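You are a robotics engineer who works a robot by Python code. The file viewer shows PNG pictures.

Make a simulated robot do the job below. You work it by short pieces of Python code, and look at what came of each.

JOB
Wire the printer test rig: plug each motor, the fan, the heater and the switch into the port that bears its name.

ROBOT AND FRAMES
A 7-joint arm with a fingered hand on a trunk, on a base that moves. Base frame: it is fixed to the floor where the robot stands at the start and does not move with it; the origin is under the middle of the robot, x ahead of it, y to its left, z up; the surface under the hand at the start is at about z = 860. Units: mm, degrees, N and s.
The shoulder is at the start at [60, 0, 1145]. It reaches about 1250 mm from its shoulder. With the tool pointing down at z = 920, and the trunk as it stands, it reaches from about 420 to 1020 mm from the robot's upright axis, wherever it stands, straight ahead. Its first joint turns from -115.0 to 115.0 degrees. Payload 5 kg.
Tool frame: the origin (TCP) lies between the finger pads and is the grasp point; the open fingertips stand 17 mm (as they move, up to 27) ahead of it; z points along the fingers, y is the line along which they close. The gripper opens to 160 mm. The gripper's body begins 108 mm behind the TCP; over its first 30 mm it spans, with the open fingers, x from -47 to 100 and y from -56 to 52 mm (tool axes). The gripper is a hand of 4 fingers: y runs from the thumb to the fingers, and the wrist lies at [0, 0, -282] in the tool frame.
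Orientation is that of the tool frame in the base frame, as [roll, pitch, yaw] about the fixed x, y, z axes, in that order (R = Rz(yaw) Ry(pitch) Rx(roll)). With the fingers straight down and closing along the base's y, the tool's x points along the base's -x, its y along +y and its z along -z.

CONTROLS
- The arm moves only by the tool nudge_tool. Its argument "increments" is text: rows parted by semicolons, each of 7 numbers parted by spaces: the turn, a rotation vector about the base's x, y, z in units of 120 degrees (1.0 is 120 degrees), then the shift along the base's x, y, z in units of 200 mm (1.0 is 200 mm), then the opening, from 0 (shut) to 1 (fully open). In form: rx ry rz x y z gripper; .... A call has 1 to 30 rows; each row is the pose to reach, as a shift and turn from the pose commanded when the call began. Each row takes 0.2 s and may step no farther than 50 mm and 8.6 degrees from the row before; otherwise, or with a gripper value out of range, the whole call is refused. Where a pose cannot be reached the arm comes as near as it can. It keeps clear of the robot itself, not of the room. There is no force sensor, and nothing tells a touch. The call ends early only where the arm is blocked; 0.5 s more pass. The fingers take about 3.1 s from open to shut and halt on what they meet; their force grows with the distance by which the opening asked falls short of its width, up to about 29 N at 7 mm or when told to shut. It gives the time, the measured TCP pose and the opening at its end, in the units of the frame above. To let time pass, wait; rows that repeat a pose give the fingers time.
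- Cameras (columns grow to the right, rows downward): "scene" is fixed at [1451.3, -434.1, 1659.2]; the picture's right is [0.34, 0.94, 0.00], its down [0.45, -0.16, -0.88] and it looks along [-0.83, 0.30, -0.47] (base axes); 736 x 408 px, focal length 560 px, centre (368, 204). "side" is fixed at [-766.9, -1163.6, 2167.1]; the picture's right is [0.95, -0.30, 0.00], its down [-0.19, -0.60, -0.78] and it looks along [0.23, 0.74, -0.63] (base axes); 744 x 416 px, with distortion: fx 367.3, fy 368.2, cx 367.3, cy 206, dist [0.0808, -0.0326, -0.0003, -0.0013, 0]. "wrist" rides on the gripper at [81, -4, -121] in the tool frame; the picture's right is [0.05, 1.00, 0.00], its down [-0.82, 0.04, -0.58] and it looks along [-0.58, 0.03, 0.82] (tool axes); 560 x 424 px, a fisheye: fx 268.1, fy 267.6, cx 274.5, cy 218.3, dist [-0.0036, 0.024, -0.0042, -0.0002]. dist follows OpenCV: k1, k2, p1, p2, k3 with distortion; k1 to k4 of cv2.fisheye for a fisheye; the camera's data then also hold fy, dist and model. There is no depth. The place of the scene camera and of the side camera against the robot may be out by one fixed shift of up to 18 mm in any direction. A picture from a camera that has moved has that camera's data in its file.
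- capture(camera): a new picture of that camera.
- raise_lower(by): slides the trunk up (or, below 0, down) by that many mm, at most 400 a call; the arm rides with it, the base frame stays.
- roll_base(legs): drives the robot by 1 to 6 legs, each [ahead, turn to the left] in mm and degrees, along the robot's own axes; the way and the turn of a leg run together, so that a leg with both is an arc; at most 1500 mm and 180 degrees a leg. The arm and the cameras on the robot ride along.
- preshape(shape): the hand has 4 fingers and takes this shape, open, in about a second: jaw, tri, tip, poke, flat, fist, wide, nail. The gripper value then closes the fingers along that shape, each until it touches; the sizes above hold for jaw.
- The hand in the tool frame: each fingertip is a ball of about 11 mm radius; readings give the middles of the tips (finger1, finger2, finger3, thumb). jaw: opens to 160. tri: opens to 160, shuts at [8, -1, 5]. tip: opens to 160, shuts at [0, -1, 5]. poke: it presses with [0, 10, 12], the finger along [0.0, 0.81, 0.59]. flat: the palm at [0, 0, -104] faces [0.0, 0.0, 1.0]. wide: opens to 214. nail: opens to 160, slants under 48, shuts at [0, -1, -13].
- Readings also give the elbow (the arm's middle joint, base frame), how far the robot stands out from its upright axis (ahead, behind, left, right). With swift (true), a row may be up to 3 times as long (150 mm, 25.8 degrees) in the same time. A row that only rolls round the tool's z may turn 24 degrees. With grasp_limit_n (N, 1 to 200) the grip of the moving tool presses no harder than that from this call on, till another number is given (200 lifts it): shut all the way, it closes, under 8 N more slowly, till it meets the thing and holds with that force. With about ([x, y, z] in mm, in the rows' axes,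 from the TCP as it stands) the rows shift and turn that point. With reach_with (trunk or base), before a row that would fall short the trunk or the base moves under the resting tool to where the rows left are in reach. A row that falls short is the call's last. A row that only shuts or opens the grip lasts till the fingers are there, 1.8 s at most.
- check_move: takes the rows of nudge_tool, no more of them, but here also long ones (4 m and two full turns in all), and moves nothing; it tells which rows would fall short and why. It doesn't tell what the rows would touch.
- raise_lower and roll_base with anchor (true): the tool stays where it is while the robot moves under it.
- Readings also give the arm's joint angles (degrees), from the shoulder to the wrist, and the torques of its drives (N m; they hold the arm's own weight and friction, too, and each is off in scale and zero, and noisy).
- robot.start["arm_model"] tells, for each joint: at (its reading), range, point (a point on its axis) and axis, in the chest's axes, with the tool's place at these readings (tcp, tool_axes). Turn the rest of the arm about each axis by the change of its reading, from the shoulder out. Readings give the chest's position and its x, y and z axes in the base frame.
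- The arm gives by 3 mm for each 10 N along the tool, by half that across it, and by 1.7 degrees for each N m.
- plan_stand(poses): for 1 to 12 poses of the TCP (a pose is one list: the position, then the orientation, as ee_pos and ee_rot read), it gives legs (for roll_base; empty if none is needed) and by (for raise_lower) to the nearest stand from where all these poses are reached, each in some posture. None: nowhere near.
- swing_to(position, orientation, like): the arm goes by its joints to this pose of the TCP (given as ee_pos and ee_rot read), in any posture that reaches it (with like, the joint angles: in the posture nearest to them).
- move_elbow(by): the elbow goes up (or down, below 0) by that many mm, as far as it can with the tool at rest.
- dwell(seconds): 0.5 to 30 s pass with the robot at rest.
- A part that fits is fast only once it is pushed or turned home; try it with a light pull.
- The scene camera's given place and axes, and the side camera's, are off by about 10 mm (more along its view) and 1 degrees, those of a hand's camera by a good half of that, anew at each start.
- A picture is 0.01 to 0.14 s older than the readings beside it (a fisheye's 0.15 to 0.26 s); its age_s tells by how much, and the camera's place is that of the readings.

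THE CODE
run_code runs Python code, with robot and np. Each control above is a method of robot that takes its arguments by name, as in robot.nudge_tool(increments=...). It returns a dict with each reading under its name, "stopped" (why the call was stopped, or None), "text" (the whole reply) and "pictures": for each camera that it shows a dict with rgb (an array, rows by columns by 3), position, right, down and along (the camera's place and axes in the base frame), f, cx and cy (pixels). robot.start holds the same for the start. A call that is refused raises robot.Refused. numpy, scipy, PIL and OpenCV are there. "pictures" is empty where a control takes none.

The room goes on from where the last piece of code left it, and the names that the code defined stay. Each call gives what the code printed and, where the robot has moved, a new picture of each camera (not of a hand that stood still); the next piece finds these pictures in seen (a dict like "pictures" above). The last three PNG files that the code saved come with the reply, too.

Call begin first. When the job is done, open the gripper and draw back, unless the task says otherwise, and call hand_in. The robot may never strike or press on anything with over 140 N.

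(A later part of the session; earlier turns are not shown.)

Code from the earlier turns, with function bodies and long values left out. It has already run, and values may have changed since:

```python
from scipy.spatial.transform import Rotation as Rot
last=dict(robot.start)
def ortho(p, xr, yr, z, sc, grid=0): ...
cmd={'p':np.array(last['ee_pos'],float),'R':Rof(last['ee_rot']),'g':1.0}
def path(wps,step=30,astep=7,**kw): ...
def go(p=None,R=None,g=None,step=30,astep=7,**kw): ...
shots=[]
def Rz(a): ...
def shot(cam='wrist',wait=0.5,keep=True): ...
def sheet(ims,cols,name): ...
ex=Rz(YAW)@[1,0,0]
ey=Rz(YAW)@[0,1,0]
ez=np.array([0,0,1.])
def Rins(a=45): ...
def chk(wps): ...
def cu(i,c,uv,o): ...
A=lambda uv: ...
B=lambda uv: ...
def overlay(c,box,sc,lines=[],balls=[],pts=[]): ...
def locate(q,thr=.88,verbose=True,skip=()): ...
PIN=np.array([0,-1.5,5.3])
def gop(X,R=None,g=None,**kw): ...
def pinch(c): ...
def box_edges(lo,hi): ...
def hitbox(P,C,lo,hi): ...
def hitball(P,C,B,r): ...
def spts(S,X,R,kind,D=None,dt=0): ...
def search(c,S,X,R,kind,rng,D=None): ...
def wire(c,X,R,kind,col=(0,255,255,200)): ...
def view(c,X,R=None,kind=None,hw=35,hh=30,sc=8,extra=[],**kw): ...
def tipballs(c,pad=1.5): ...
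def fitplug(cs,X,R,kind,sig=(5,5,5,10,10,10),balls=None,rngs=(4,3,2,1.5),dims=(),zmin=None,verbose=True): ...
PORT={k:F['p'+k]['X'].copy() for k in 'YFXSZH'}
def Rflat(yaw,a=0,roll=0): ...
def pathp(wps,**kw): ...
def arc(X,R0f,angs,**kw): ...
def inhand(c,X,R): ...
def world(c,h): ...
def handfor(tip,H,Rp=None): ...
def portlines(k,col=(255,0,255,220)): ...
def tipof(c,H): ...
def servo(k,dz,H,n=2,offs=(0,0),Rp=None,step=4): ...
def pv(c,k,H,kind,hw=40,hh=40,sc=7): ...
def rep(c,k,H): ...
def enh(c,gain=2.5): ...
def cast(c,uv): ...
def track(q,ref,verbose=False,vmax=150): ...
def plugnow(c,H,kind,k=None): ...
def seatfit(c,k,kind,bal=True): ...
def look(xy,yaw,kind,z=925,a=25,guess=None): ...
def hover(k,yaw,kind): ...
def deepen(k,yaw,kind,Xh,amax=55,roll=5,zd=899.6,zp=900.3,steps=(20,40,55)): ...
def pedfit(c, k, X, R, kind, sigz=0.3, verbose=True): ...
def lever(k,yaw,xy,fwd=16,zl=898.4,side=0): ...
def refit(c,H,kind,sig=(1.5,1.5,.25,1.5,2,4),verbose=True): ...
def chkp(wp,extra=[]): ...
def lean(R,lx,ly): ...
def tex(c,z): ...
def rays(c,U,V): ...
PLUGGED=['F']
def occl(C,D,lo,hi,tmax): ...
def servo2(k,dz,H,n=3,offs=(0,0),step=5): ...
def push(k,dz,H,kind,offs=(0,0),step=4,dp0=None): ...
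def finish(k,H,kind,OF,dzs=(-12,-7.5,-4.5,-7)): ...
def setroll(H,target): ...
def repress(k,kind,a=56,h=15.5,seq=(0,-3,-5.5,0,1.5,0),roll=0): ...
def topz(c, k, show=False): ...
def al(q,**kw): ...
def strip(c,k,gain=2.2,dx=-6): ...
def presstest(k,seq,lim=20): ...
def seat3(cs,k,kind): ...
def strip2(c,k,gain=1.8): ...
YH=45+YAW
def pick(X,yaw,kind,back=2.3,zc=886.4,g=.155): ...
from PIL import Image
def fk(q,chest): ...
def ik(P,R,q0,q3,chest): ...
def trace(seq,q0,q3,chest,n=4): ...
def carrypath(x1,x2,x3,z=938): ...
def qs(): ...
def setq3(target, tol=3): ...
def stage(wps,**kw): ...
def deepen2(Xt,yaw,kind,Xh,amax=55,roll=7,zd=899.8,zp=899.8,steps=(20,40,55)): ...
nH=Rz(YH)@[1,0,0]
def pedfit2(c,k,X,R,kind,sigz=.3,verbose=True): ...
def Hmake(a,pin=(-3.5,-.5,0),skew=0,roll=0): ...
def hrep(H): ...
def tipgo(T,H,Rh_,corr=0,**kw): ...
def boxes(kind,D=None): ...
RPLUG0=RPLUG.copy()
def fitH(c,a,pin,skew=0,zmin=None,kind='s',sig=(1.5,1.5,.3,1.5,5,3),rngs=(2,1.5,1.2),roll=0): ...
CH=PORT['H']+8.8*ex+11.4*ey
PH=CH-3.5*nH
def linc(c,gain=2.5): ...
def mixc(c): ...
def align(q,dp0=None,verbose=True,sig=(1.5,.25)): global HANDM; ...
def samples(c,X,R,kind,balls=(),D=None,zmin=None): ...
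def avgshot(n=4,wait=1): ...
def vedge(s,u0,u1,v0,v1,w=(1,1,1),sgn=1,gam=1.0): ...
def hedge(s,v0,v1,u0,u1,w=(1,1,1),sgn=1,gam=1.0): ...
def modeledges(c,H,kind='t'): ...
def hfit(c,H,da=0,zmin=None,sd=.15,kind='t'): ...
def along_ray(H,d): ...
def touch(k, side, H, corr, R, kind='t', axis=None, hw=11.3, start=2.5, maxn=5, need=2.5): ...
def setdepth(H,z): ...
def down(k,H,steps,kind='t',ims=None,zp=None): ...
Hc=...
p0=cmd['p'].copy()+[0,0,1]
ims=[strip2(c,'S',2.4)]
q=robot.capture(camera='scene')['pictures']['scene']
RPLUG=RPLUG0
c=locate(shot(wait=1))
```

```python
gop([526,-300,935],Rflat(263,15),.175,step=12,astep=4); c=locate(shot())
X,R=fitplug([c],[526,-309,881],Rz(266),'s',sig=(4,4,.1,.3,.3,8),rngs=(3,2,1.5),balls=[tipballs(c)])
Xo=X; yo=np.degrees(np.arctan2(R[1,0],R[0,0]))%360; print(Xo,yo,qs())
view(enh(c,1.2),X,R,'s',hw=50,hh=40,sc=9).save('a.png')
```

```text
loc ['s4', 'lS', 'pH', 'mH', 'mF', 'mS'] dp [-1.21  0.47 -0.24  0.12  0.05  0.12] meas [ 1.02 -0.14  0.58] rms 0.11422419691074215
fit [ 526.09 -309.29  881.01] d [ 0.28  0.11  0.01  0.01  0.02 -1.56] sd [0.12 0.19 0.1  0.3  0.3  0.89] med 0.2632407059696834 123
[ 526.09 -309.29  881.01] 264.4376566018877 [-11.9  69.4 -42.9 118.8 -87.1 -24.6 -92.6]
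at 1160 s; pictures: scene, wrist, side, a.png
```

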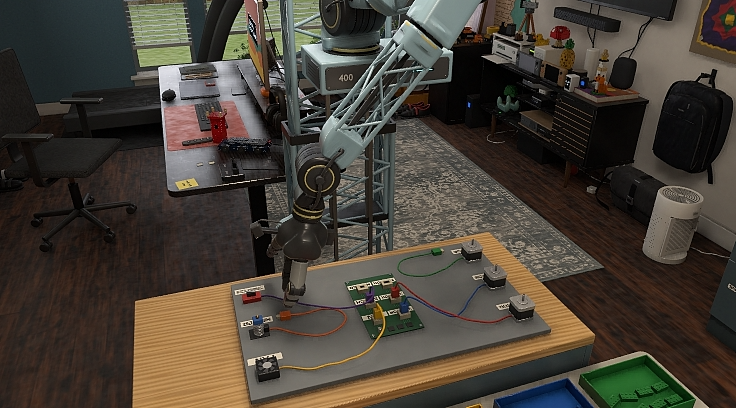

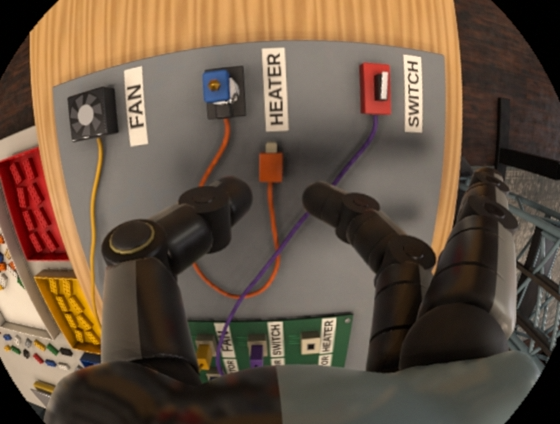

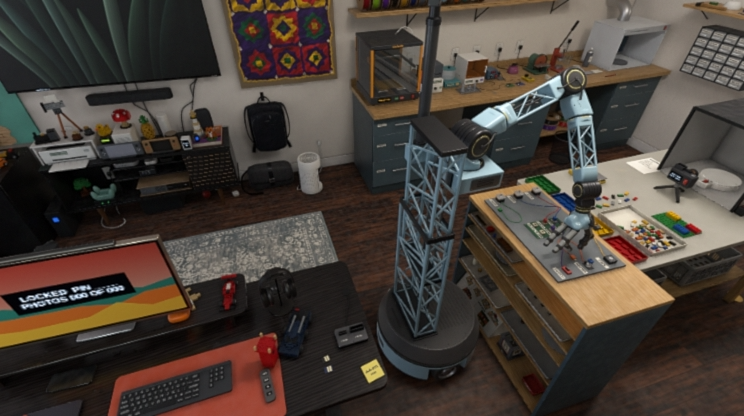

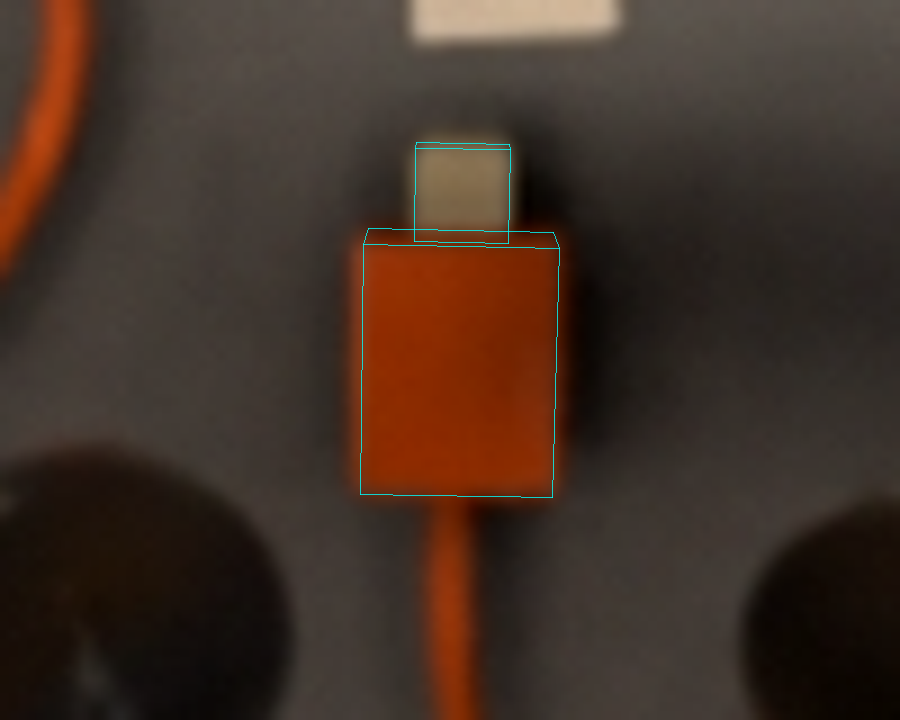

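```python
c=pick(Xo,263.0,'s'); print(qs())
```

```text
loc ['s4', 'pH', 'mF'] dp [-0.2   0.51 -0.21 -0.08  0.    0.08] meas [ 0.42 -0.54 -0.4 ] rms 0.08300814885696305
down [ 526.6  -307.    888.23] [1.83 0.96 1.39] [-0.14, -36.7, -9.48, 0.34, -0.44, 0.11, 0.52]
12.6 [[29.7, 110.1, -2.4], [0.5, 15.0, 6.1], [-29.6, 104.9, -1.5], [0.1, -20.1, 4.6]] [ 528.23 -307.31  888.22]
12.4 [[29.6, 101.6, 0.9], [0.5, 15.0, 6.1], [-30.0, 100.3, 1.5], [-0.2, -20.5, 4.3]]
[ -0.9  71.  -40.3 112.8 -92.2 -37.7 -94.9]
at 1170 s; pictures: scene, wrist, side, a.png
```

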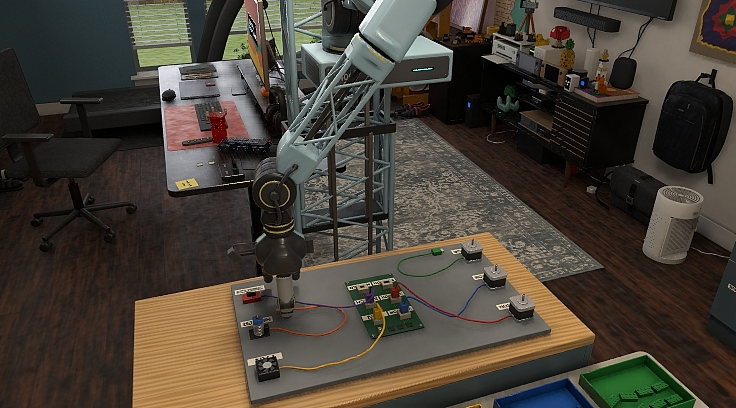

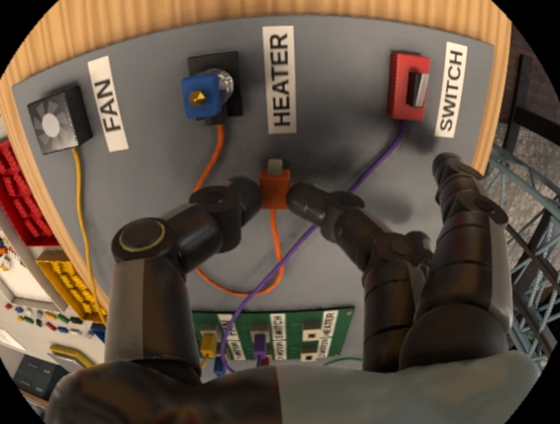

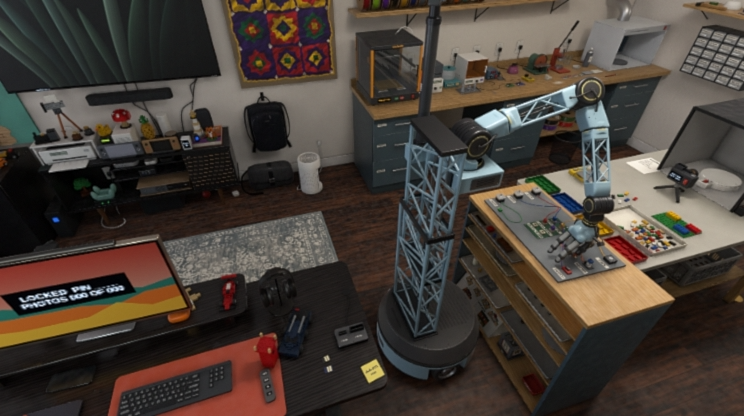

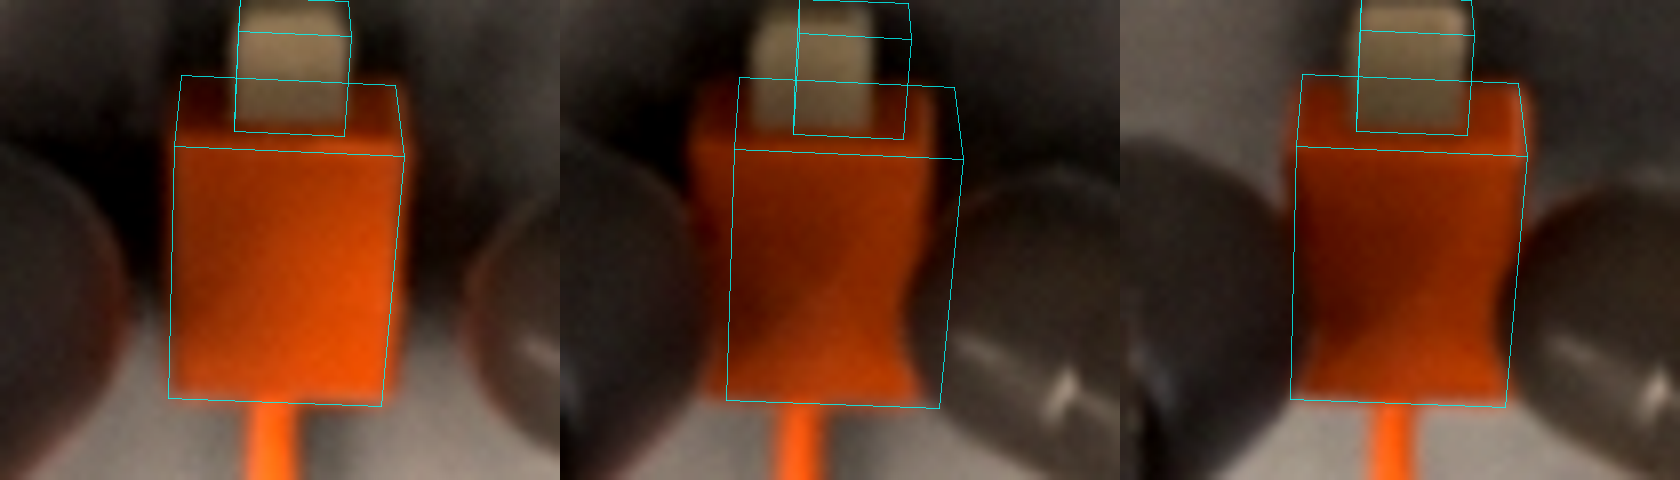

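```python
gop([535,-312,930],step=8); gop([560,-318,965],step=8); c0=locate(shot(),verbose=False)
gop([570,-322,1005],step=8); c=locate(shot(wait=1),verbose=False); print(c['gap'],qs())
q=robot.capture(camera='scene')['pictures']['scene']; Image.fromarray(q['rgb']).crop((230,235,420,360)).resize((1140,750),Image.BICUBIC).save('b.png')
```

```text
12.3 [  -4.9   64.3  -48.1  110.9 -106.   -44.2  -82.1]
at 1177 s; pictures: scene, wrist, side, b.png
```

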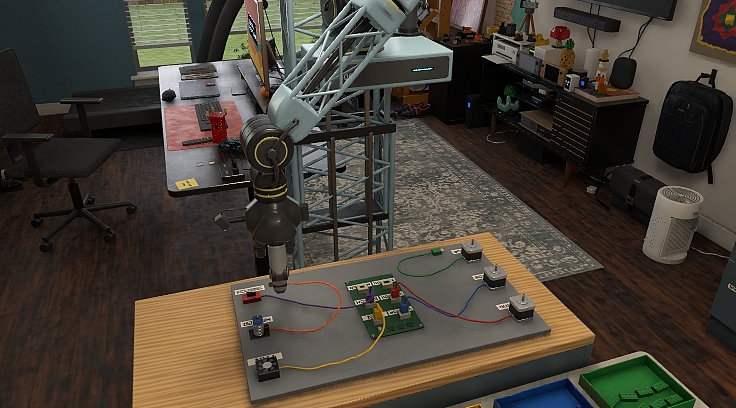

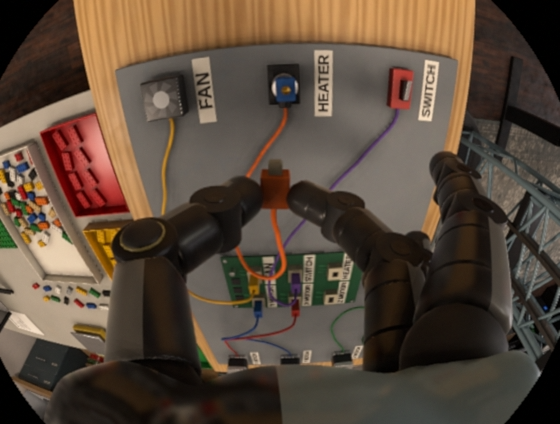

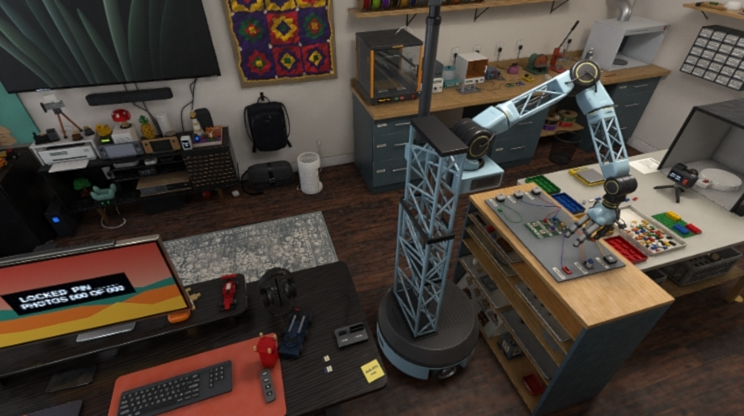

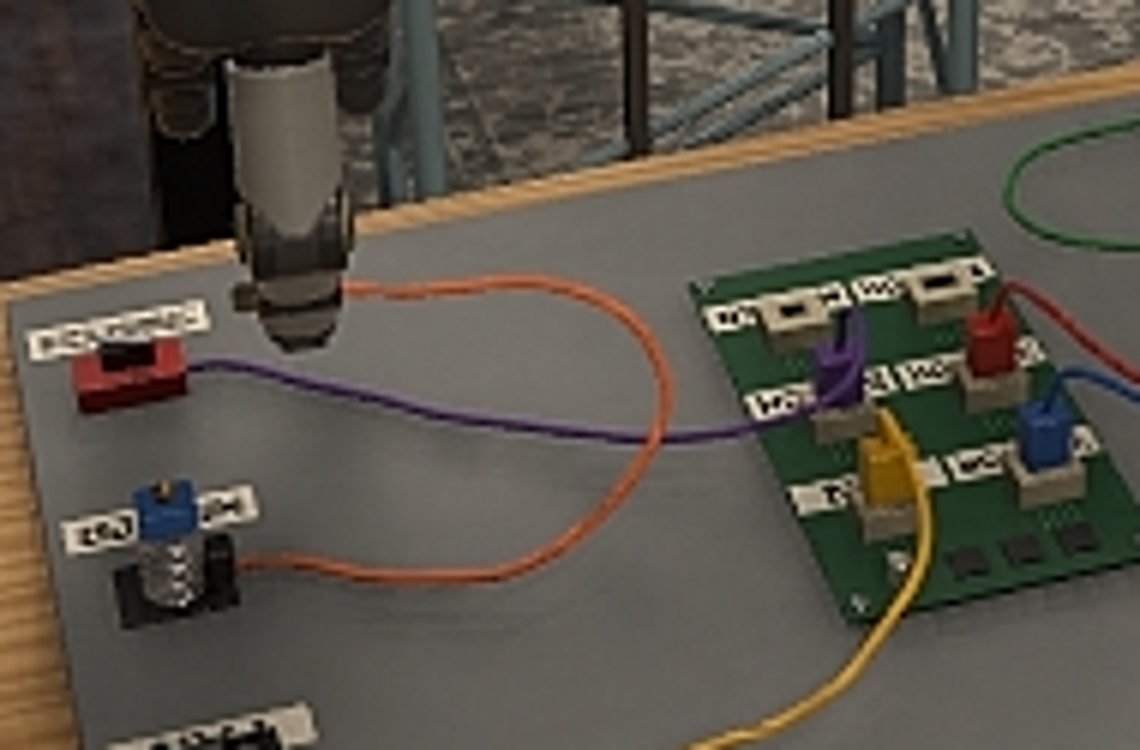

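```python
ok=True
for wps,q3 in (([([505,-285,995],Rflat(232)),([470,-225,980],Rflat(185))],-46),([([462,-175,970],Rflat(135))],-46),([([468,-135,968],Rflat(90))],-42),([([482,-112,962],Rflat(55))],-38)):
    ok=stage(wps,step=14,astep=6)
    if not ok: break
    setq3(q3)
if ok:
    stage([([PH[0],PH[1],940],Rflat(YH)),([PH[0],PH[1],925],Rflat(YH))],step=8,astep=4); gop([PH[0],PH[1],912],step=5)
    c=locate(shot()); H=fitH(c,0,(-2.8,0,6.6),kind='s',sig=(2,2,.5,3,3,4),rngs=(3,2,1.5)); Xh,Rh=world(c,H); print(c['gap'],qs())
    view(enh(c,1.5),Xh,Rh,'s',hw=80,hh=60,sc=6,extra=portlines('H')).save('a.png')
```

```text
every row is in reach
[ 505 -285  995] [ -7.9  63.2 -48.2 121.6 -96.4 -42.  -62.7] 12.3
every row is in reach
[ 470 -225  980] [-12.1  62.4 -45.3 129.1 -87.  -39.1 -22.1] 12.3
every row is in reach
[ 462 -175  970] [-14.4  60.6 -40.5 132.3 -81.8 -35.   26.4] 12.3
  elbow by -31 None [-19.   64.5 -45.8 132.2 -80.9 -41.   28. ] [ 0.64 -0.86  0.4 ]
every row is in reach
[ 468 -135  968] [-19.5  60.7 -40.1 133.2 -79.9 -34.7  74.7] 12.3
every row is in reach
[ 482 -112  962] [-18.   58.6 -34.9 131.9 -80.8 -29.7 112.2] 12.3
  elbow by -13 None [-20.8  60.3 -38.1 131.9 -80.7 -33.  113.2] [-0.83  1.36  0.  ]
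every row is in reach
[ 506. -119.  940.] [-18.6  62.7 -36.1 127.5 -82.3 -31.9 127.4] 12.3
every row is in reach
[ 506. -119.  925.] [-18.   64.4 -35.2 126.6 -79.9 -31.8 125.6] 12.3
loc ['s2', 's3', 's4', 'lF', 'pZ'] dp [ 0.14  0.7   0.24 -0.06  0.16  0.08] meas [0.84 1.38 0.6 ] rms 0.08523800452072758
alpha 1.8 skew -0.8 roll 1.5 pinch [-3.06  0.09  6.32]
12.3 [-17.7  65.8 -34.5 125.9 -78.1 -31.8 124.4]
at 1192 s; pictures: scene, wrist, side, a.png
```

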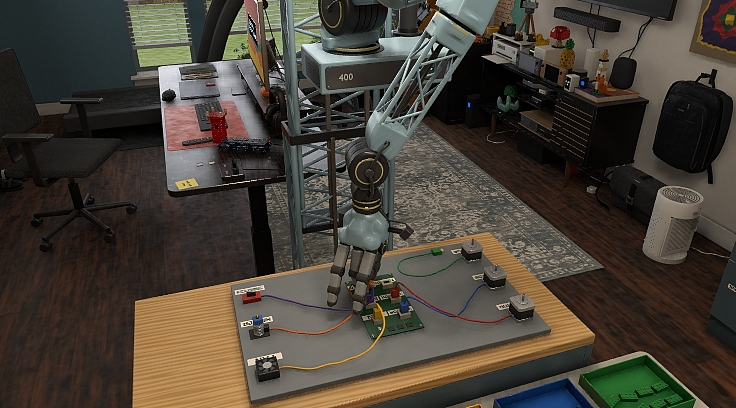

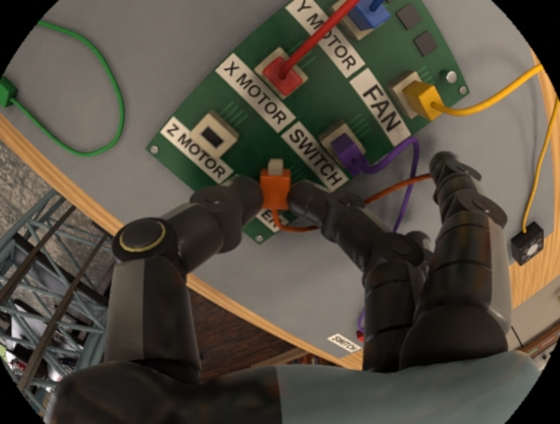

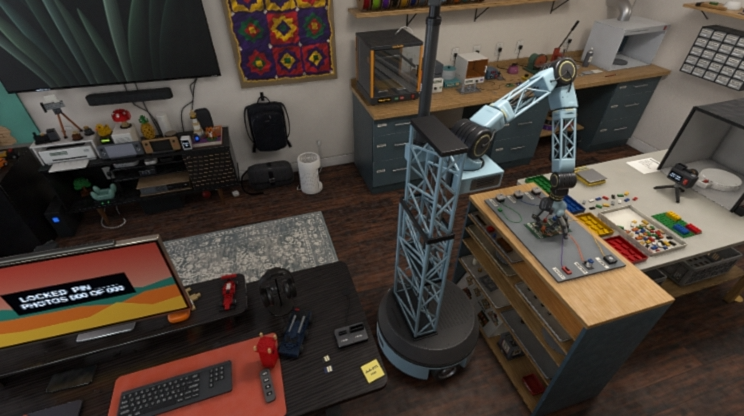

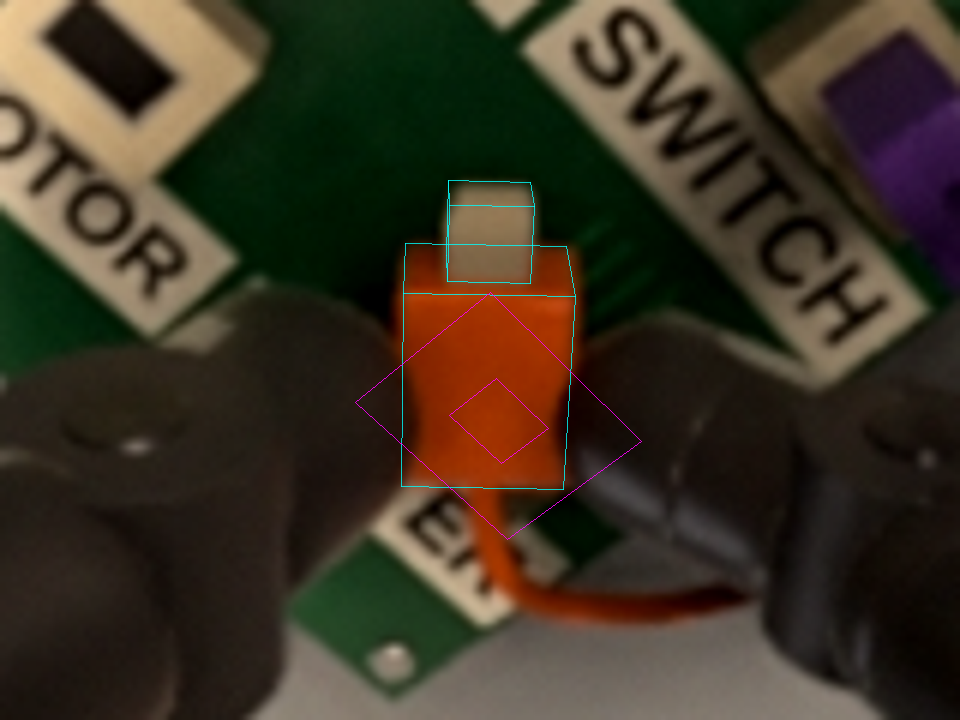

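```python
Xb=Xh+Rh@[0,0,-6]; d=(CH-1.5*nH)-Xb; xy=(cmd['p']+cmd['R']@PIN+d)[:2]; ims=[]
gop([*xy,906.5],step=2.5); gop([*xy,900.6],step=1); c=locate(shot(),verbose=False); print('deep',pinch(c),c['gap'],last['joint torques'])
H=fitH(c,0,(-3.2,0,2),kind='s',sig=(2,2,.7,5,3,4),rngs=(3,2,1.5)); ims.append(view(enh(c,1.5),*world(c,H),'s',hw=28,hh=38,sc=7))
a0=0
for a1 in (20,37.5,52.5):
    arc([*xy,901.1],lambda a:Rflat(YH,a,7*max(0,(a-22)/30)),np.arange(a0+2.5,a1+.1,2.5)); a0=a1
    c=locate(shot(),verbose=False); print(a1,pinch(c),c['gap'],last['joint torques'],qs())
    H=fitH(c,a1*.78,(-3.8,0,1.0),kind='s',sig=(2,2,.5,3,6,3),rngs=(3,2,1.5)); ims.append(view(enh(c,1.5),*world(c,H),'s',hw=28,hh=38,sc=7))
    X,R=world(c,H); g=np.array([[a,b,-6] for a in np.linspace(-10.5,10.5,43) for b in np.linspace(-8,8,33)]); l=(X+g@R.T-PORT['H'])@np.stack([ex,ey,ez],1); ins=(np.abs(l[:,0])<9)&(np.abs(l[:,1])<11.3); print('  low',l[ins,2].min(),Rot.from_matrix(R).as_euler('xyz',degrees=True))
sheet(ims,4,'a.png')
```

```text
deep [ 505.77 -120.2   900.58] 12.2 [-0.24, -35.83, -8.72, 1.99, -0.17, -0.13, 0.38]
alpha 3.3 skew -2.0 roll -0.5 pinch [-2.85 -0.88  1.46]
20 [ 505.78 -120.17  901.16] 12.6 [-0.3, -34.17, -8.37, 3.7, -0.07, -0.57, 0.39] [ -8.   69.8 -34.  129.6 -60.5 -54.4  99. ]
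alpha 17.7 skew 0.6 roll 0.7 pinch [-2.83  1.32  0.69]
  low 1.1913505554053927 [ 0.63 -2.26 42.91]
37.5 [ 505.64 -120.47  901.87] 12.6 [-0.49, -35.5, -6.98, 4.91, -0.1, -1.34, 0.38] [  2.4  74.9 -31.1 130.3 -56.3 -74.6  83.8]
alpha 28.0 skew -2.0 roll 2.2 pinch [-2.48 -1.37  0.87]
  low 0.6488868203551874 [-1.76 -9.23 46.29]
52.5 [ 504.82 -120.38  901.77] 12.0 [0.04, -35.39, -6.81, 5.02, -0.38, -1.79, 0.22] [ 11.2  81.4 -28.1 126.8 -58.5 -90.2  74. ]
alpha 41.3 skew -2.2 roll 0.8 pinch [-2.97 -0.66  0.89]
  low -0.2192671714020662 [ -6.75 -10.66  47.17]
at 1205 s; pictures: scene, wrist, side, a.png
```

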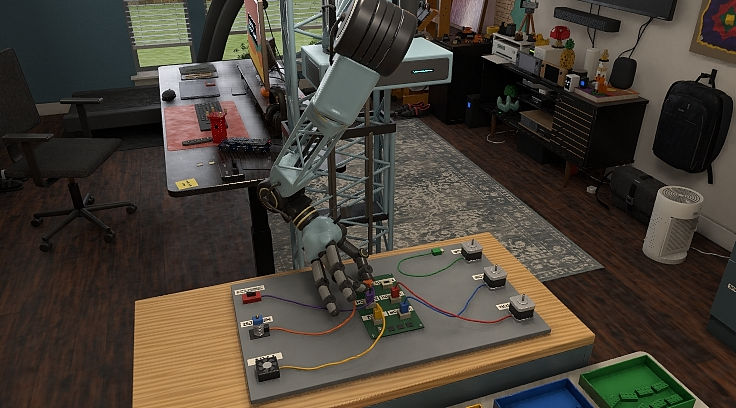

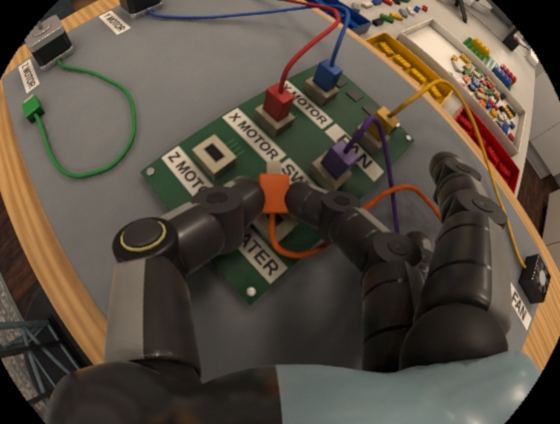

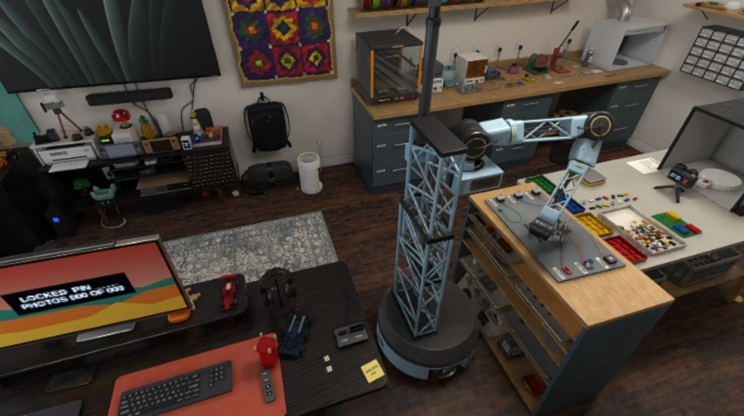

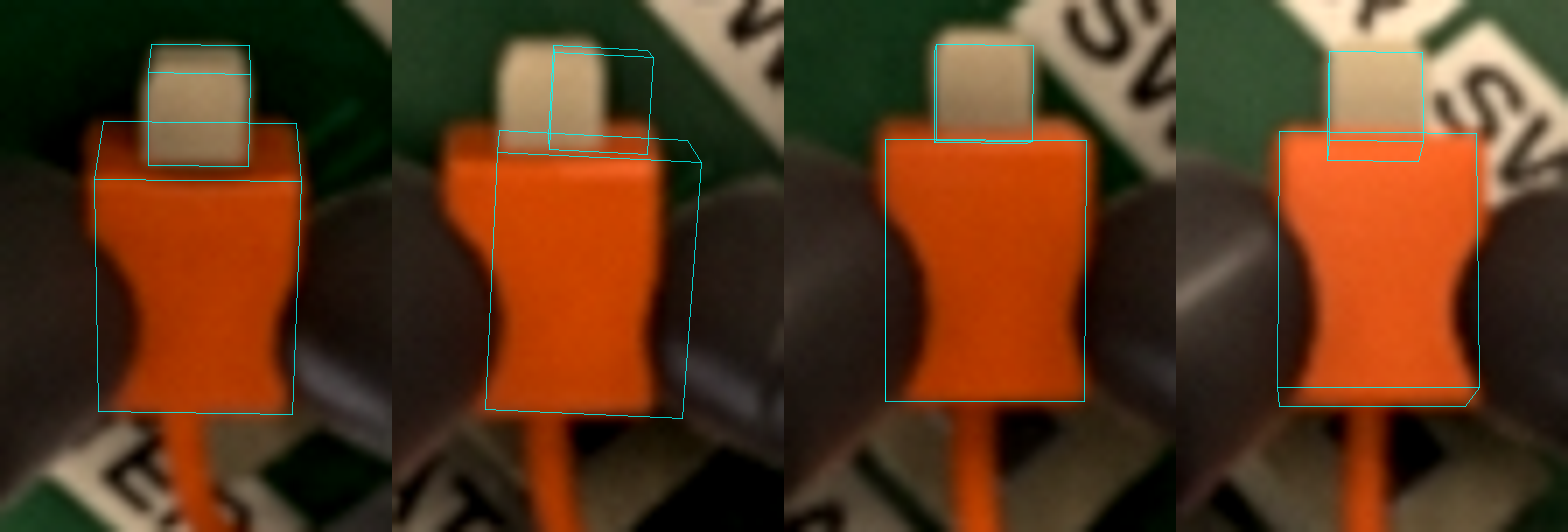

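```python
p0=cmd['p']+cmd['R']@PIN
gop(p0+[0,0,6],step=2); gop(p0+[-15,-8,45],step=8)
ok=stage([([478,-135,955],Rflat(YH,38,4))],step=10,astep=5); setq3(-30)
if ok: ok=stage([([478,-132,958],lean(Rflat(75),-22,-15)),([485,-130,962],lean(Rflat(110),-22,-8))],step=12,astep=6)
if ok:
    setq3(-30); stage([([495,-128,955],lean(Rflat(145),-26,0)),([512,-128,935],Rins(56))],step=12,astep=6)
c=al(shot(wait=1)); print(c['dp'],c['gap'])
H=fitH(c,40,(-3.2,-.5,.7),kind='s',sig=(2,2,.15,2,5,3),rngs=(2.5,2,1.5,1.2))
sheet([view(enh(c,1.8),*world(c,H),'s',hw=28,hh=38,sc=9),view(enh(c,1.8),world(c,H)[0],hw=28,hh=38,sc=9)],2,'a.png')
```

```text
every row is in reach
[ 478 -135  955] [  3.   71.6 -35.6 135.7 -60.1 -78.4  81.9] 12.0
  elbow by 29 None [  8.1  68.2 -30.9 135.7 -61.7 -72.5  79.2] [ 0.83  1.22 -0.17]
every row is in reach
[ 478 -132  958] [ -6.3  67.2 -38.1 137.6 -58.1 -65.2  55.7] 12.0
every row is in reach
[ 485 -130  962] [-18.4  71.5 -44.5 140.  -50.1 -67.4  26.5] 12.0
  elbow by 82 None [ -4.   61.1 -30.7 140.1 -48.1 -53.8  13.1] [-0.01  0.63  0.34]
every row is in reach
[ 495 -128  955] [-18.9  69.3 -37.8 142.2 -34.3 -61.8 -17.1] 12.0
every row is in reach
[ 512 -128  935] [-28.   83.4 -41.8 140.9 -23.  -76.9 -42.3] 12.0
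[-1.25  0.57 -0.71  0.22 -0.11 -0.1 ] 12.0
alpha 37.0 skew -2.1 roll 0.7 pinch [-2.26 -0.4   0.81]
at 1219 s; pictures: scene, wrist, side, a.png
```

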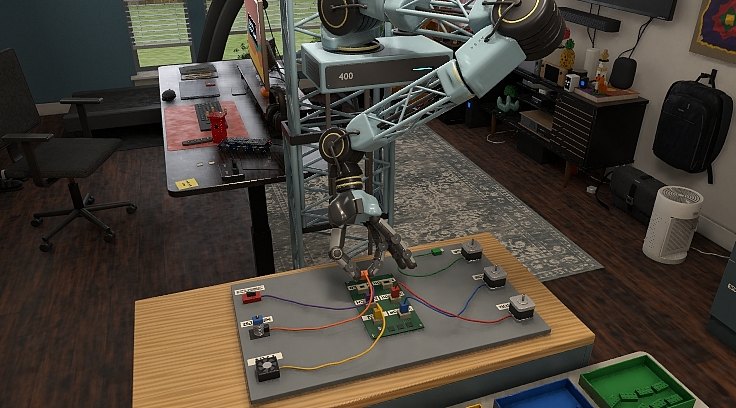

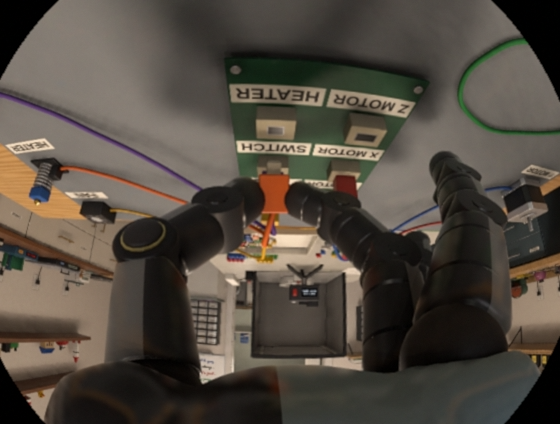

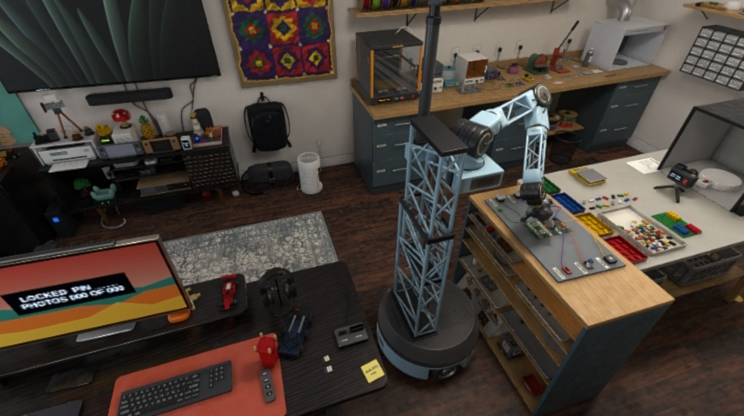

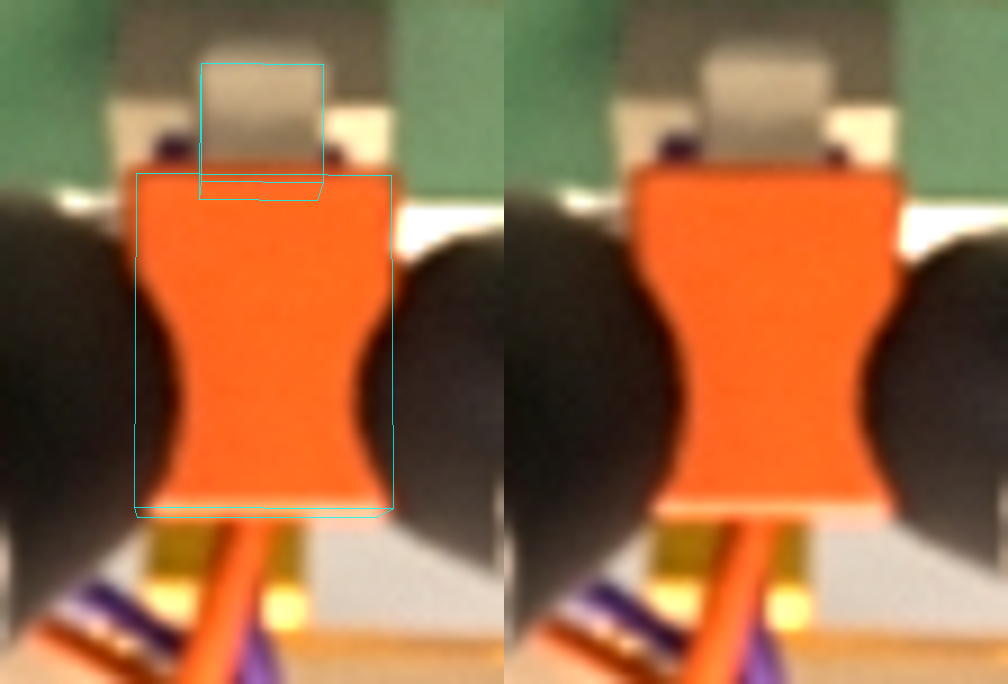

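```python
H=fitH(c,38.5,(-2.7,-.4,.7),skew=2,kind='s',sig=(1,1,.1,1,1,2),rngs=(1.5,1.2))
Rk=Rins(56); T0=PORT['H']+ex*(9.1+3.2+4)
tipgo(T0+[0,0,10],H,Rk,step=6); tipgo(T0+[0,0,4],H,Rk,step=3); c=al(shot()); corr=-c['dp'][:3]; ims=[]
tipgo(T0+[0,0,-3],H,Rk,corr,step=2); p0=cmd['p'].copy(); Hc=H
for d,da in ((0,0),(6,5),(9,8),(11.5,7),(13.5,6)):
    if d: go(p0-ex*d,step=1)
    c=align(shot(),shots[-2]['dp'],verbose=False,sig=(3,.3)); e=tipof(c,H)-PORT['H']; print(d,'rigid tip',np.round([e@ex,e@ey,e[2]],2),c['gap'],end=' ')
    Hc=hfit(c,Hc,da,zmin=894,sd=.05,kind='s'); X,R=world(c,Hc); print('   far edge in plug',np.round((PORT['H']+9.1*ex-X)@R,2)); ims.append(view(enh(c,1.8),X,R,'s',hw=22,hh=38,sc=7.5))
    if np.degrees(np.arctan2(Hc[1][2,0],Hc[1][0,0]))>64: break
sheet(ims,5,'a.png')
```

```text
alpha 38.1 skew -2.7 roll 0.2 pinch [-2.36 -0.2   0.71]
0 rigid tip [16.31 -0.45 -2.82] 12.0 alpha 36.3 skew -2.2 roll 0.3 pinch [-2.12 -0.35  0.78]
   far edge in plug [18.33 -0.37  7.14]
6 rigid tip [10.72  0.09 -2.6 ] 12.0 alpha 44.6 skew -1.6 roll 0.1 pinch [-2.61 -0.45  0.63]
   far edge in plug [15.78  0.28  4.38]
9 rigid tip [ 7.34 -0.23 -2.83] 12.0 alpha 52.0 skew -1.5 roll -0.0 pinch [-2.33 -0.9   0.66]
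   far edge in plug [14.93 -0.43  3.37]
11.5 rigid tip [ 5.06 -0.43 -2.73] 12.0 alpha 55.6 skew -1.5 roll 0.1 pinch [-2.25 -0.9   0.79]
   far edge in plug [14.9  -0.62  2.29]
13.5 rigid tip [ 3.07 -0.47 -2.75] 12.0 alpha 61.6 skew -1.9 roll 0.1 pinch [-1.94 -0.84  0.8 ]
   far edge in plug [15.13 -0.74  2.08]
at 1229 s; pictures: scene, wrist, side, a.png
```

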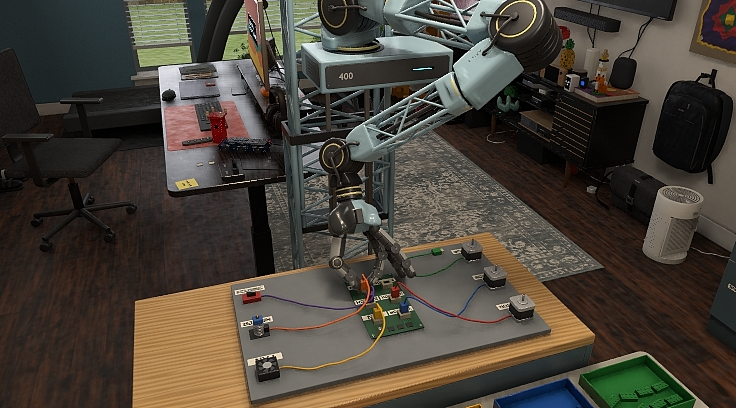

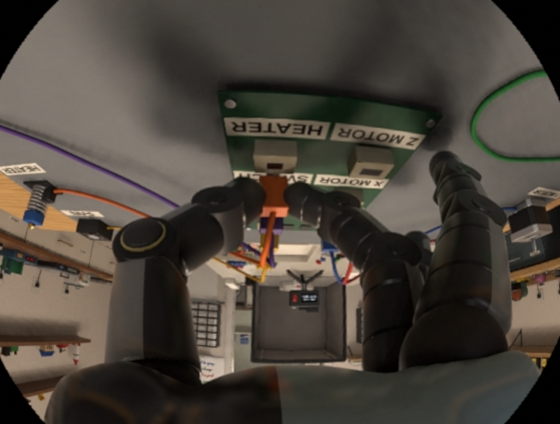

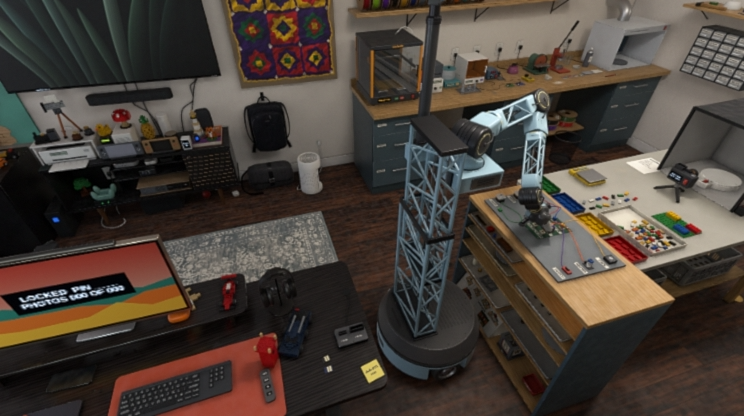

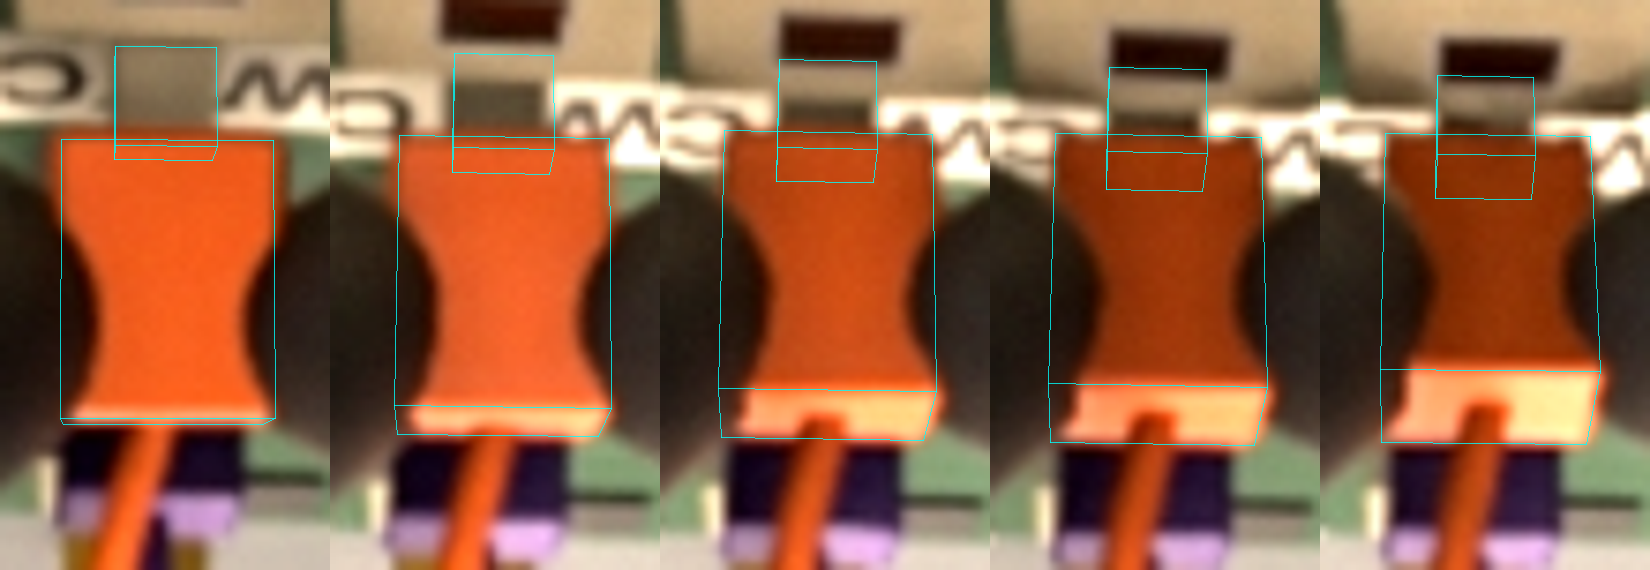

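```python
Hc=along_ray(Hc,1.1)
go(p0-ex*7.5,step=1.5); go(cmd['p']+[0,0,10],step=3); c=align(shot(),shots[-2]['dp'],verbose=False,sig=(3,.3)); H=hfit(c,Hc,-6,sd=.05,kind='s')
ims=[view(enh(c,1.8),*world(c,H),'s',hw=22,hh=38,sc=8)]; corr=-c['dp'][:3]
P,R=handfor(PORT['H']+ex*15+[0,0,8],H); go(P+corr,R,step=3,astep=2)
d1,H1,im=touch('H',1,H,corr,R,kind='s',axis=ex,hw=9.1); ims.append(im)
d2,H2,im=touch('H',-1,H,corr,R,kind='s',axis=ex,hw=9.1); ims.append(im)
z1=((PIN-H1[0])@H1[1])[2]+d1; z2=((PIN-H2[0])@H2[1])[2]+d2; print(d1,d2,z1,z2,last['t']); sheet(ims,3,'a.png')
```

```text
alpha 56.3 skew -1.6 roll 0.4 pinch [-2.72 -0.85  1.71]
alpha 56.6 skew -0.5 roll 0.6 pinch [-2.69 -0.64  1.69]
alpha 59.2 skew -1.5 roll 0.5 pinch [-2.56 -0.68  1.64]
side 1 edge in plug [15.78  0.31  3.54] gap by model 0.34 dp [-0.85  0.76  0.99]
alpha 55.2 skew -1.3 roll 0.5 pinch [-2.7  -0.89  1.76]
alpha 53.4 skew -1.8 roll 0.5 pinch [-2.74 -1.01  1.77]
alpha 52.3 skew -1.2 roll 0.7 pinch [-2.73 -0.5   1.75]
side -1 edge in plug [14.81  0.58 -2.64] gap by model -0.56 dp [-1.12  0.92  0.39]
-0.3393081132850093 -0.5591977963372878 1.300814353936709 1.192925679021487 1245.8
at 1246 s; pictures: scene, wrist, side, a.png
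```

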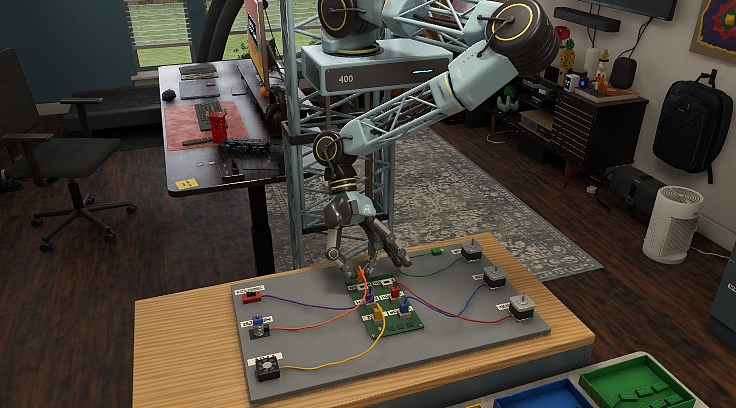

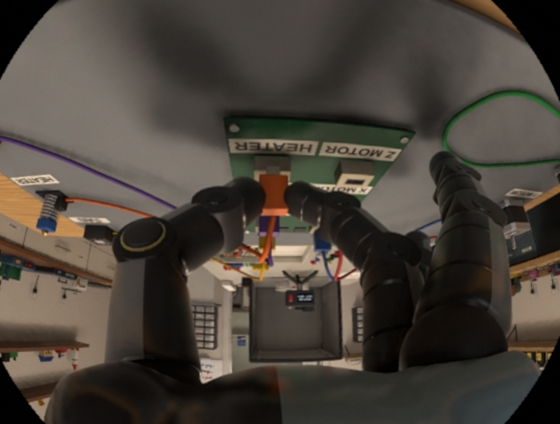

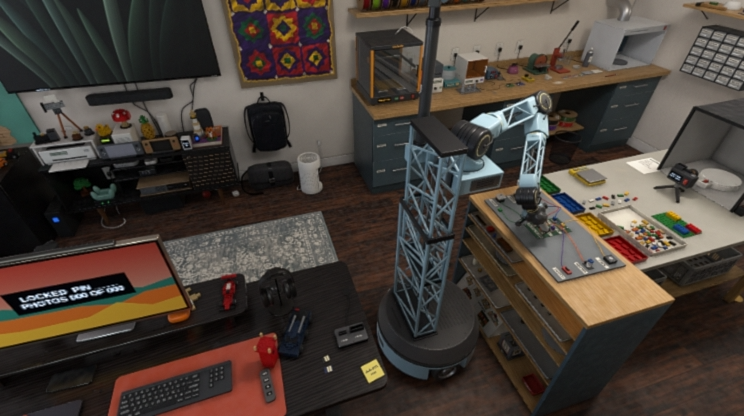

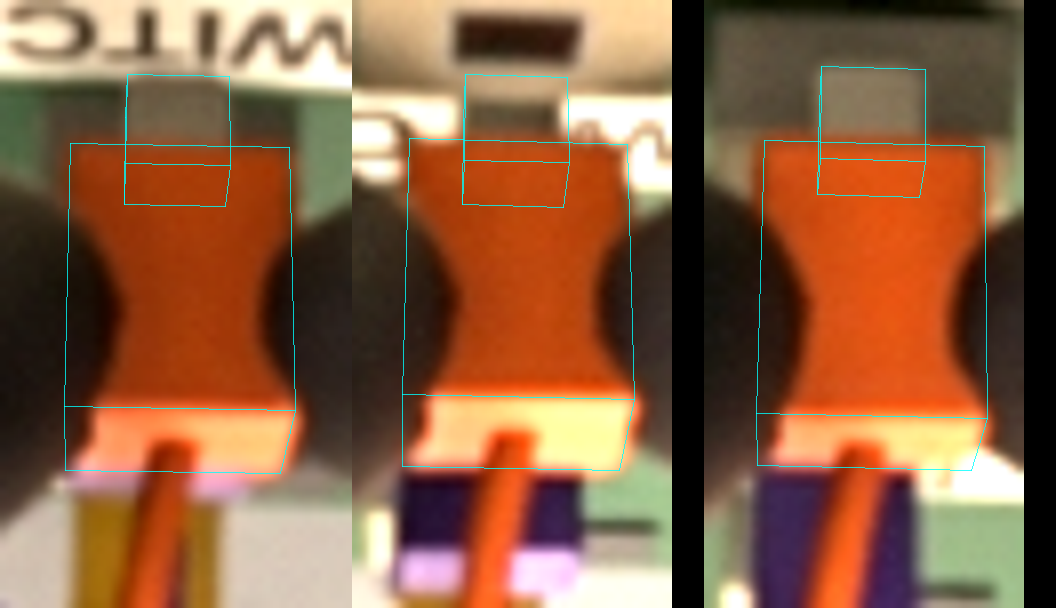

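```python
ZP=1.25
c=align(shot(),shots[-2]['dp'],verbose=False,sig=(3,.3)); H=setdepth(hfit(c,H2,3,894,sd=.05,kind='s'),ZP)
servo.corr=-c['dp'][:3]; OF=(0,.1)
P,R=handfor(PORT['H']+[0,0,7],H); go(P+servo.corr,R,step=4,astep=2)
c=servo2('H',4,H,n=1,offs=OF,step=2); H=setdepth(hfit(c,H,0,894,sd=.05,kind='s'),ZP)
e=tipof(c,H)-PORT['H']-ex*OF[0]-ey*OF[1]; go(cmd['p']-[e[0],e[1],e[2]-1.8],step=1.2)
c=align(shot(),shots[-2]['dp'],verbose=False,sig=(3,.3)); H=setdepth(hfit(c,H,0,894,sd=.05,kind='s'),ZP); e=tipof(c,H)-PORT['H']; print('tip',e@ex,e@ey,e[2],np.degrees(Rot.from_matrix(RPLUG.T@world(c,H)[1]).as_rotvec()))
ims=[pv(enh(c,1.8),'H',H,'s',hw=22,hh=36,sc=8)]
e=e-ey*OF[1]; go(cmd['p']-[e[0],e[1],.8],step=1)
c,Hc=down('H',H,(1.2,1.2),kind='s',ims=ims); sheet(ims,3,'a.png')
```

```text
alpha 53.6 skew -2.1 roll 0.9 pinch [-2.72 -0.57  1.83]
tip rel [ 0.03 -0.28  3.86] dp [-0.67  0.52  0.55 -0.05 -0.02 -0.32] corr [ 0.69 -0.86 -0.69] [-31.88, -9.24, 7.87]
alpha 53.6 skew -2.3 roll 1.0 pinch [-2.5  -0.78  1.25]
alpha 54.8 skew -2.9 roll 1.1 pinch [-2.32 -1.22  1.2 ]
tip 0.21507059719337604 -0.14585720712620834 1.6650033491827116 [0.58 1.19 0.78]
alpha 56.2 skew -2.7 roll 1.1 pinch [-2.08 -1.14  1.2 ]
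  rigid [ 0.33 -0.02 -0.01] fit [0.76 0.12 0.29] dp [-0.59  0.76  0.53] [0.04, -31.13, -8.52, 8.32] 12.0
alpha 56.7 skew -2.8 roll 1.2 pinch [-2.   -1.1   1.18]
  rigid [ 0.67  0.03 -0.88] fit [ 1.26  0.19 -0.47] dp [-0.24  0.76  0.87] [-0.83, -30.72, -8.56, 8.39] 12.1
at 1253 s; pictures: scene, wrist, side, a.png
```

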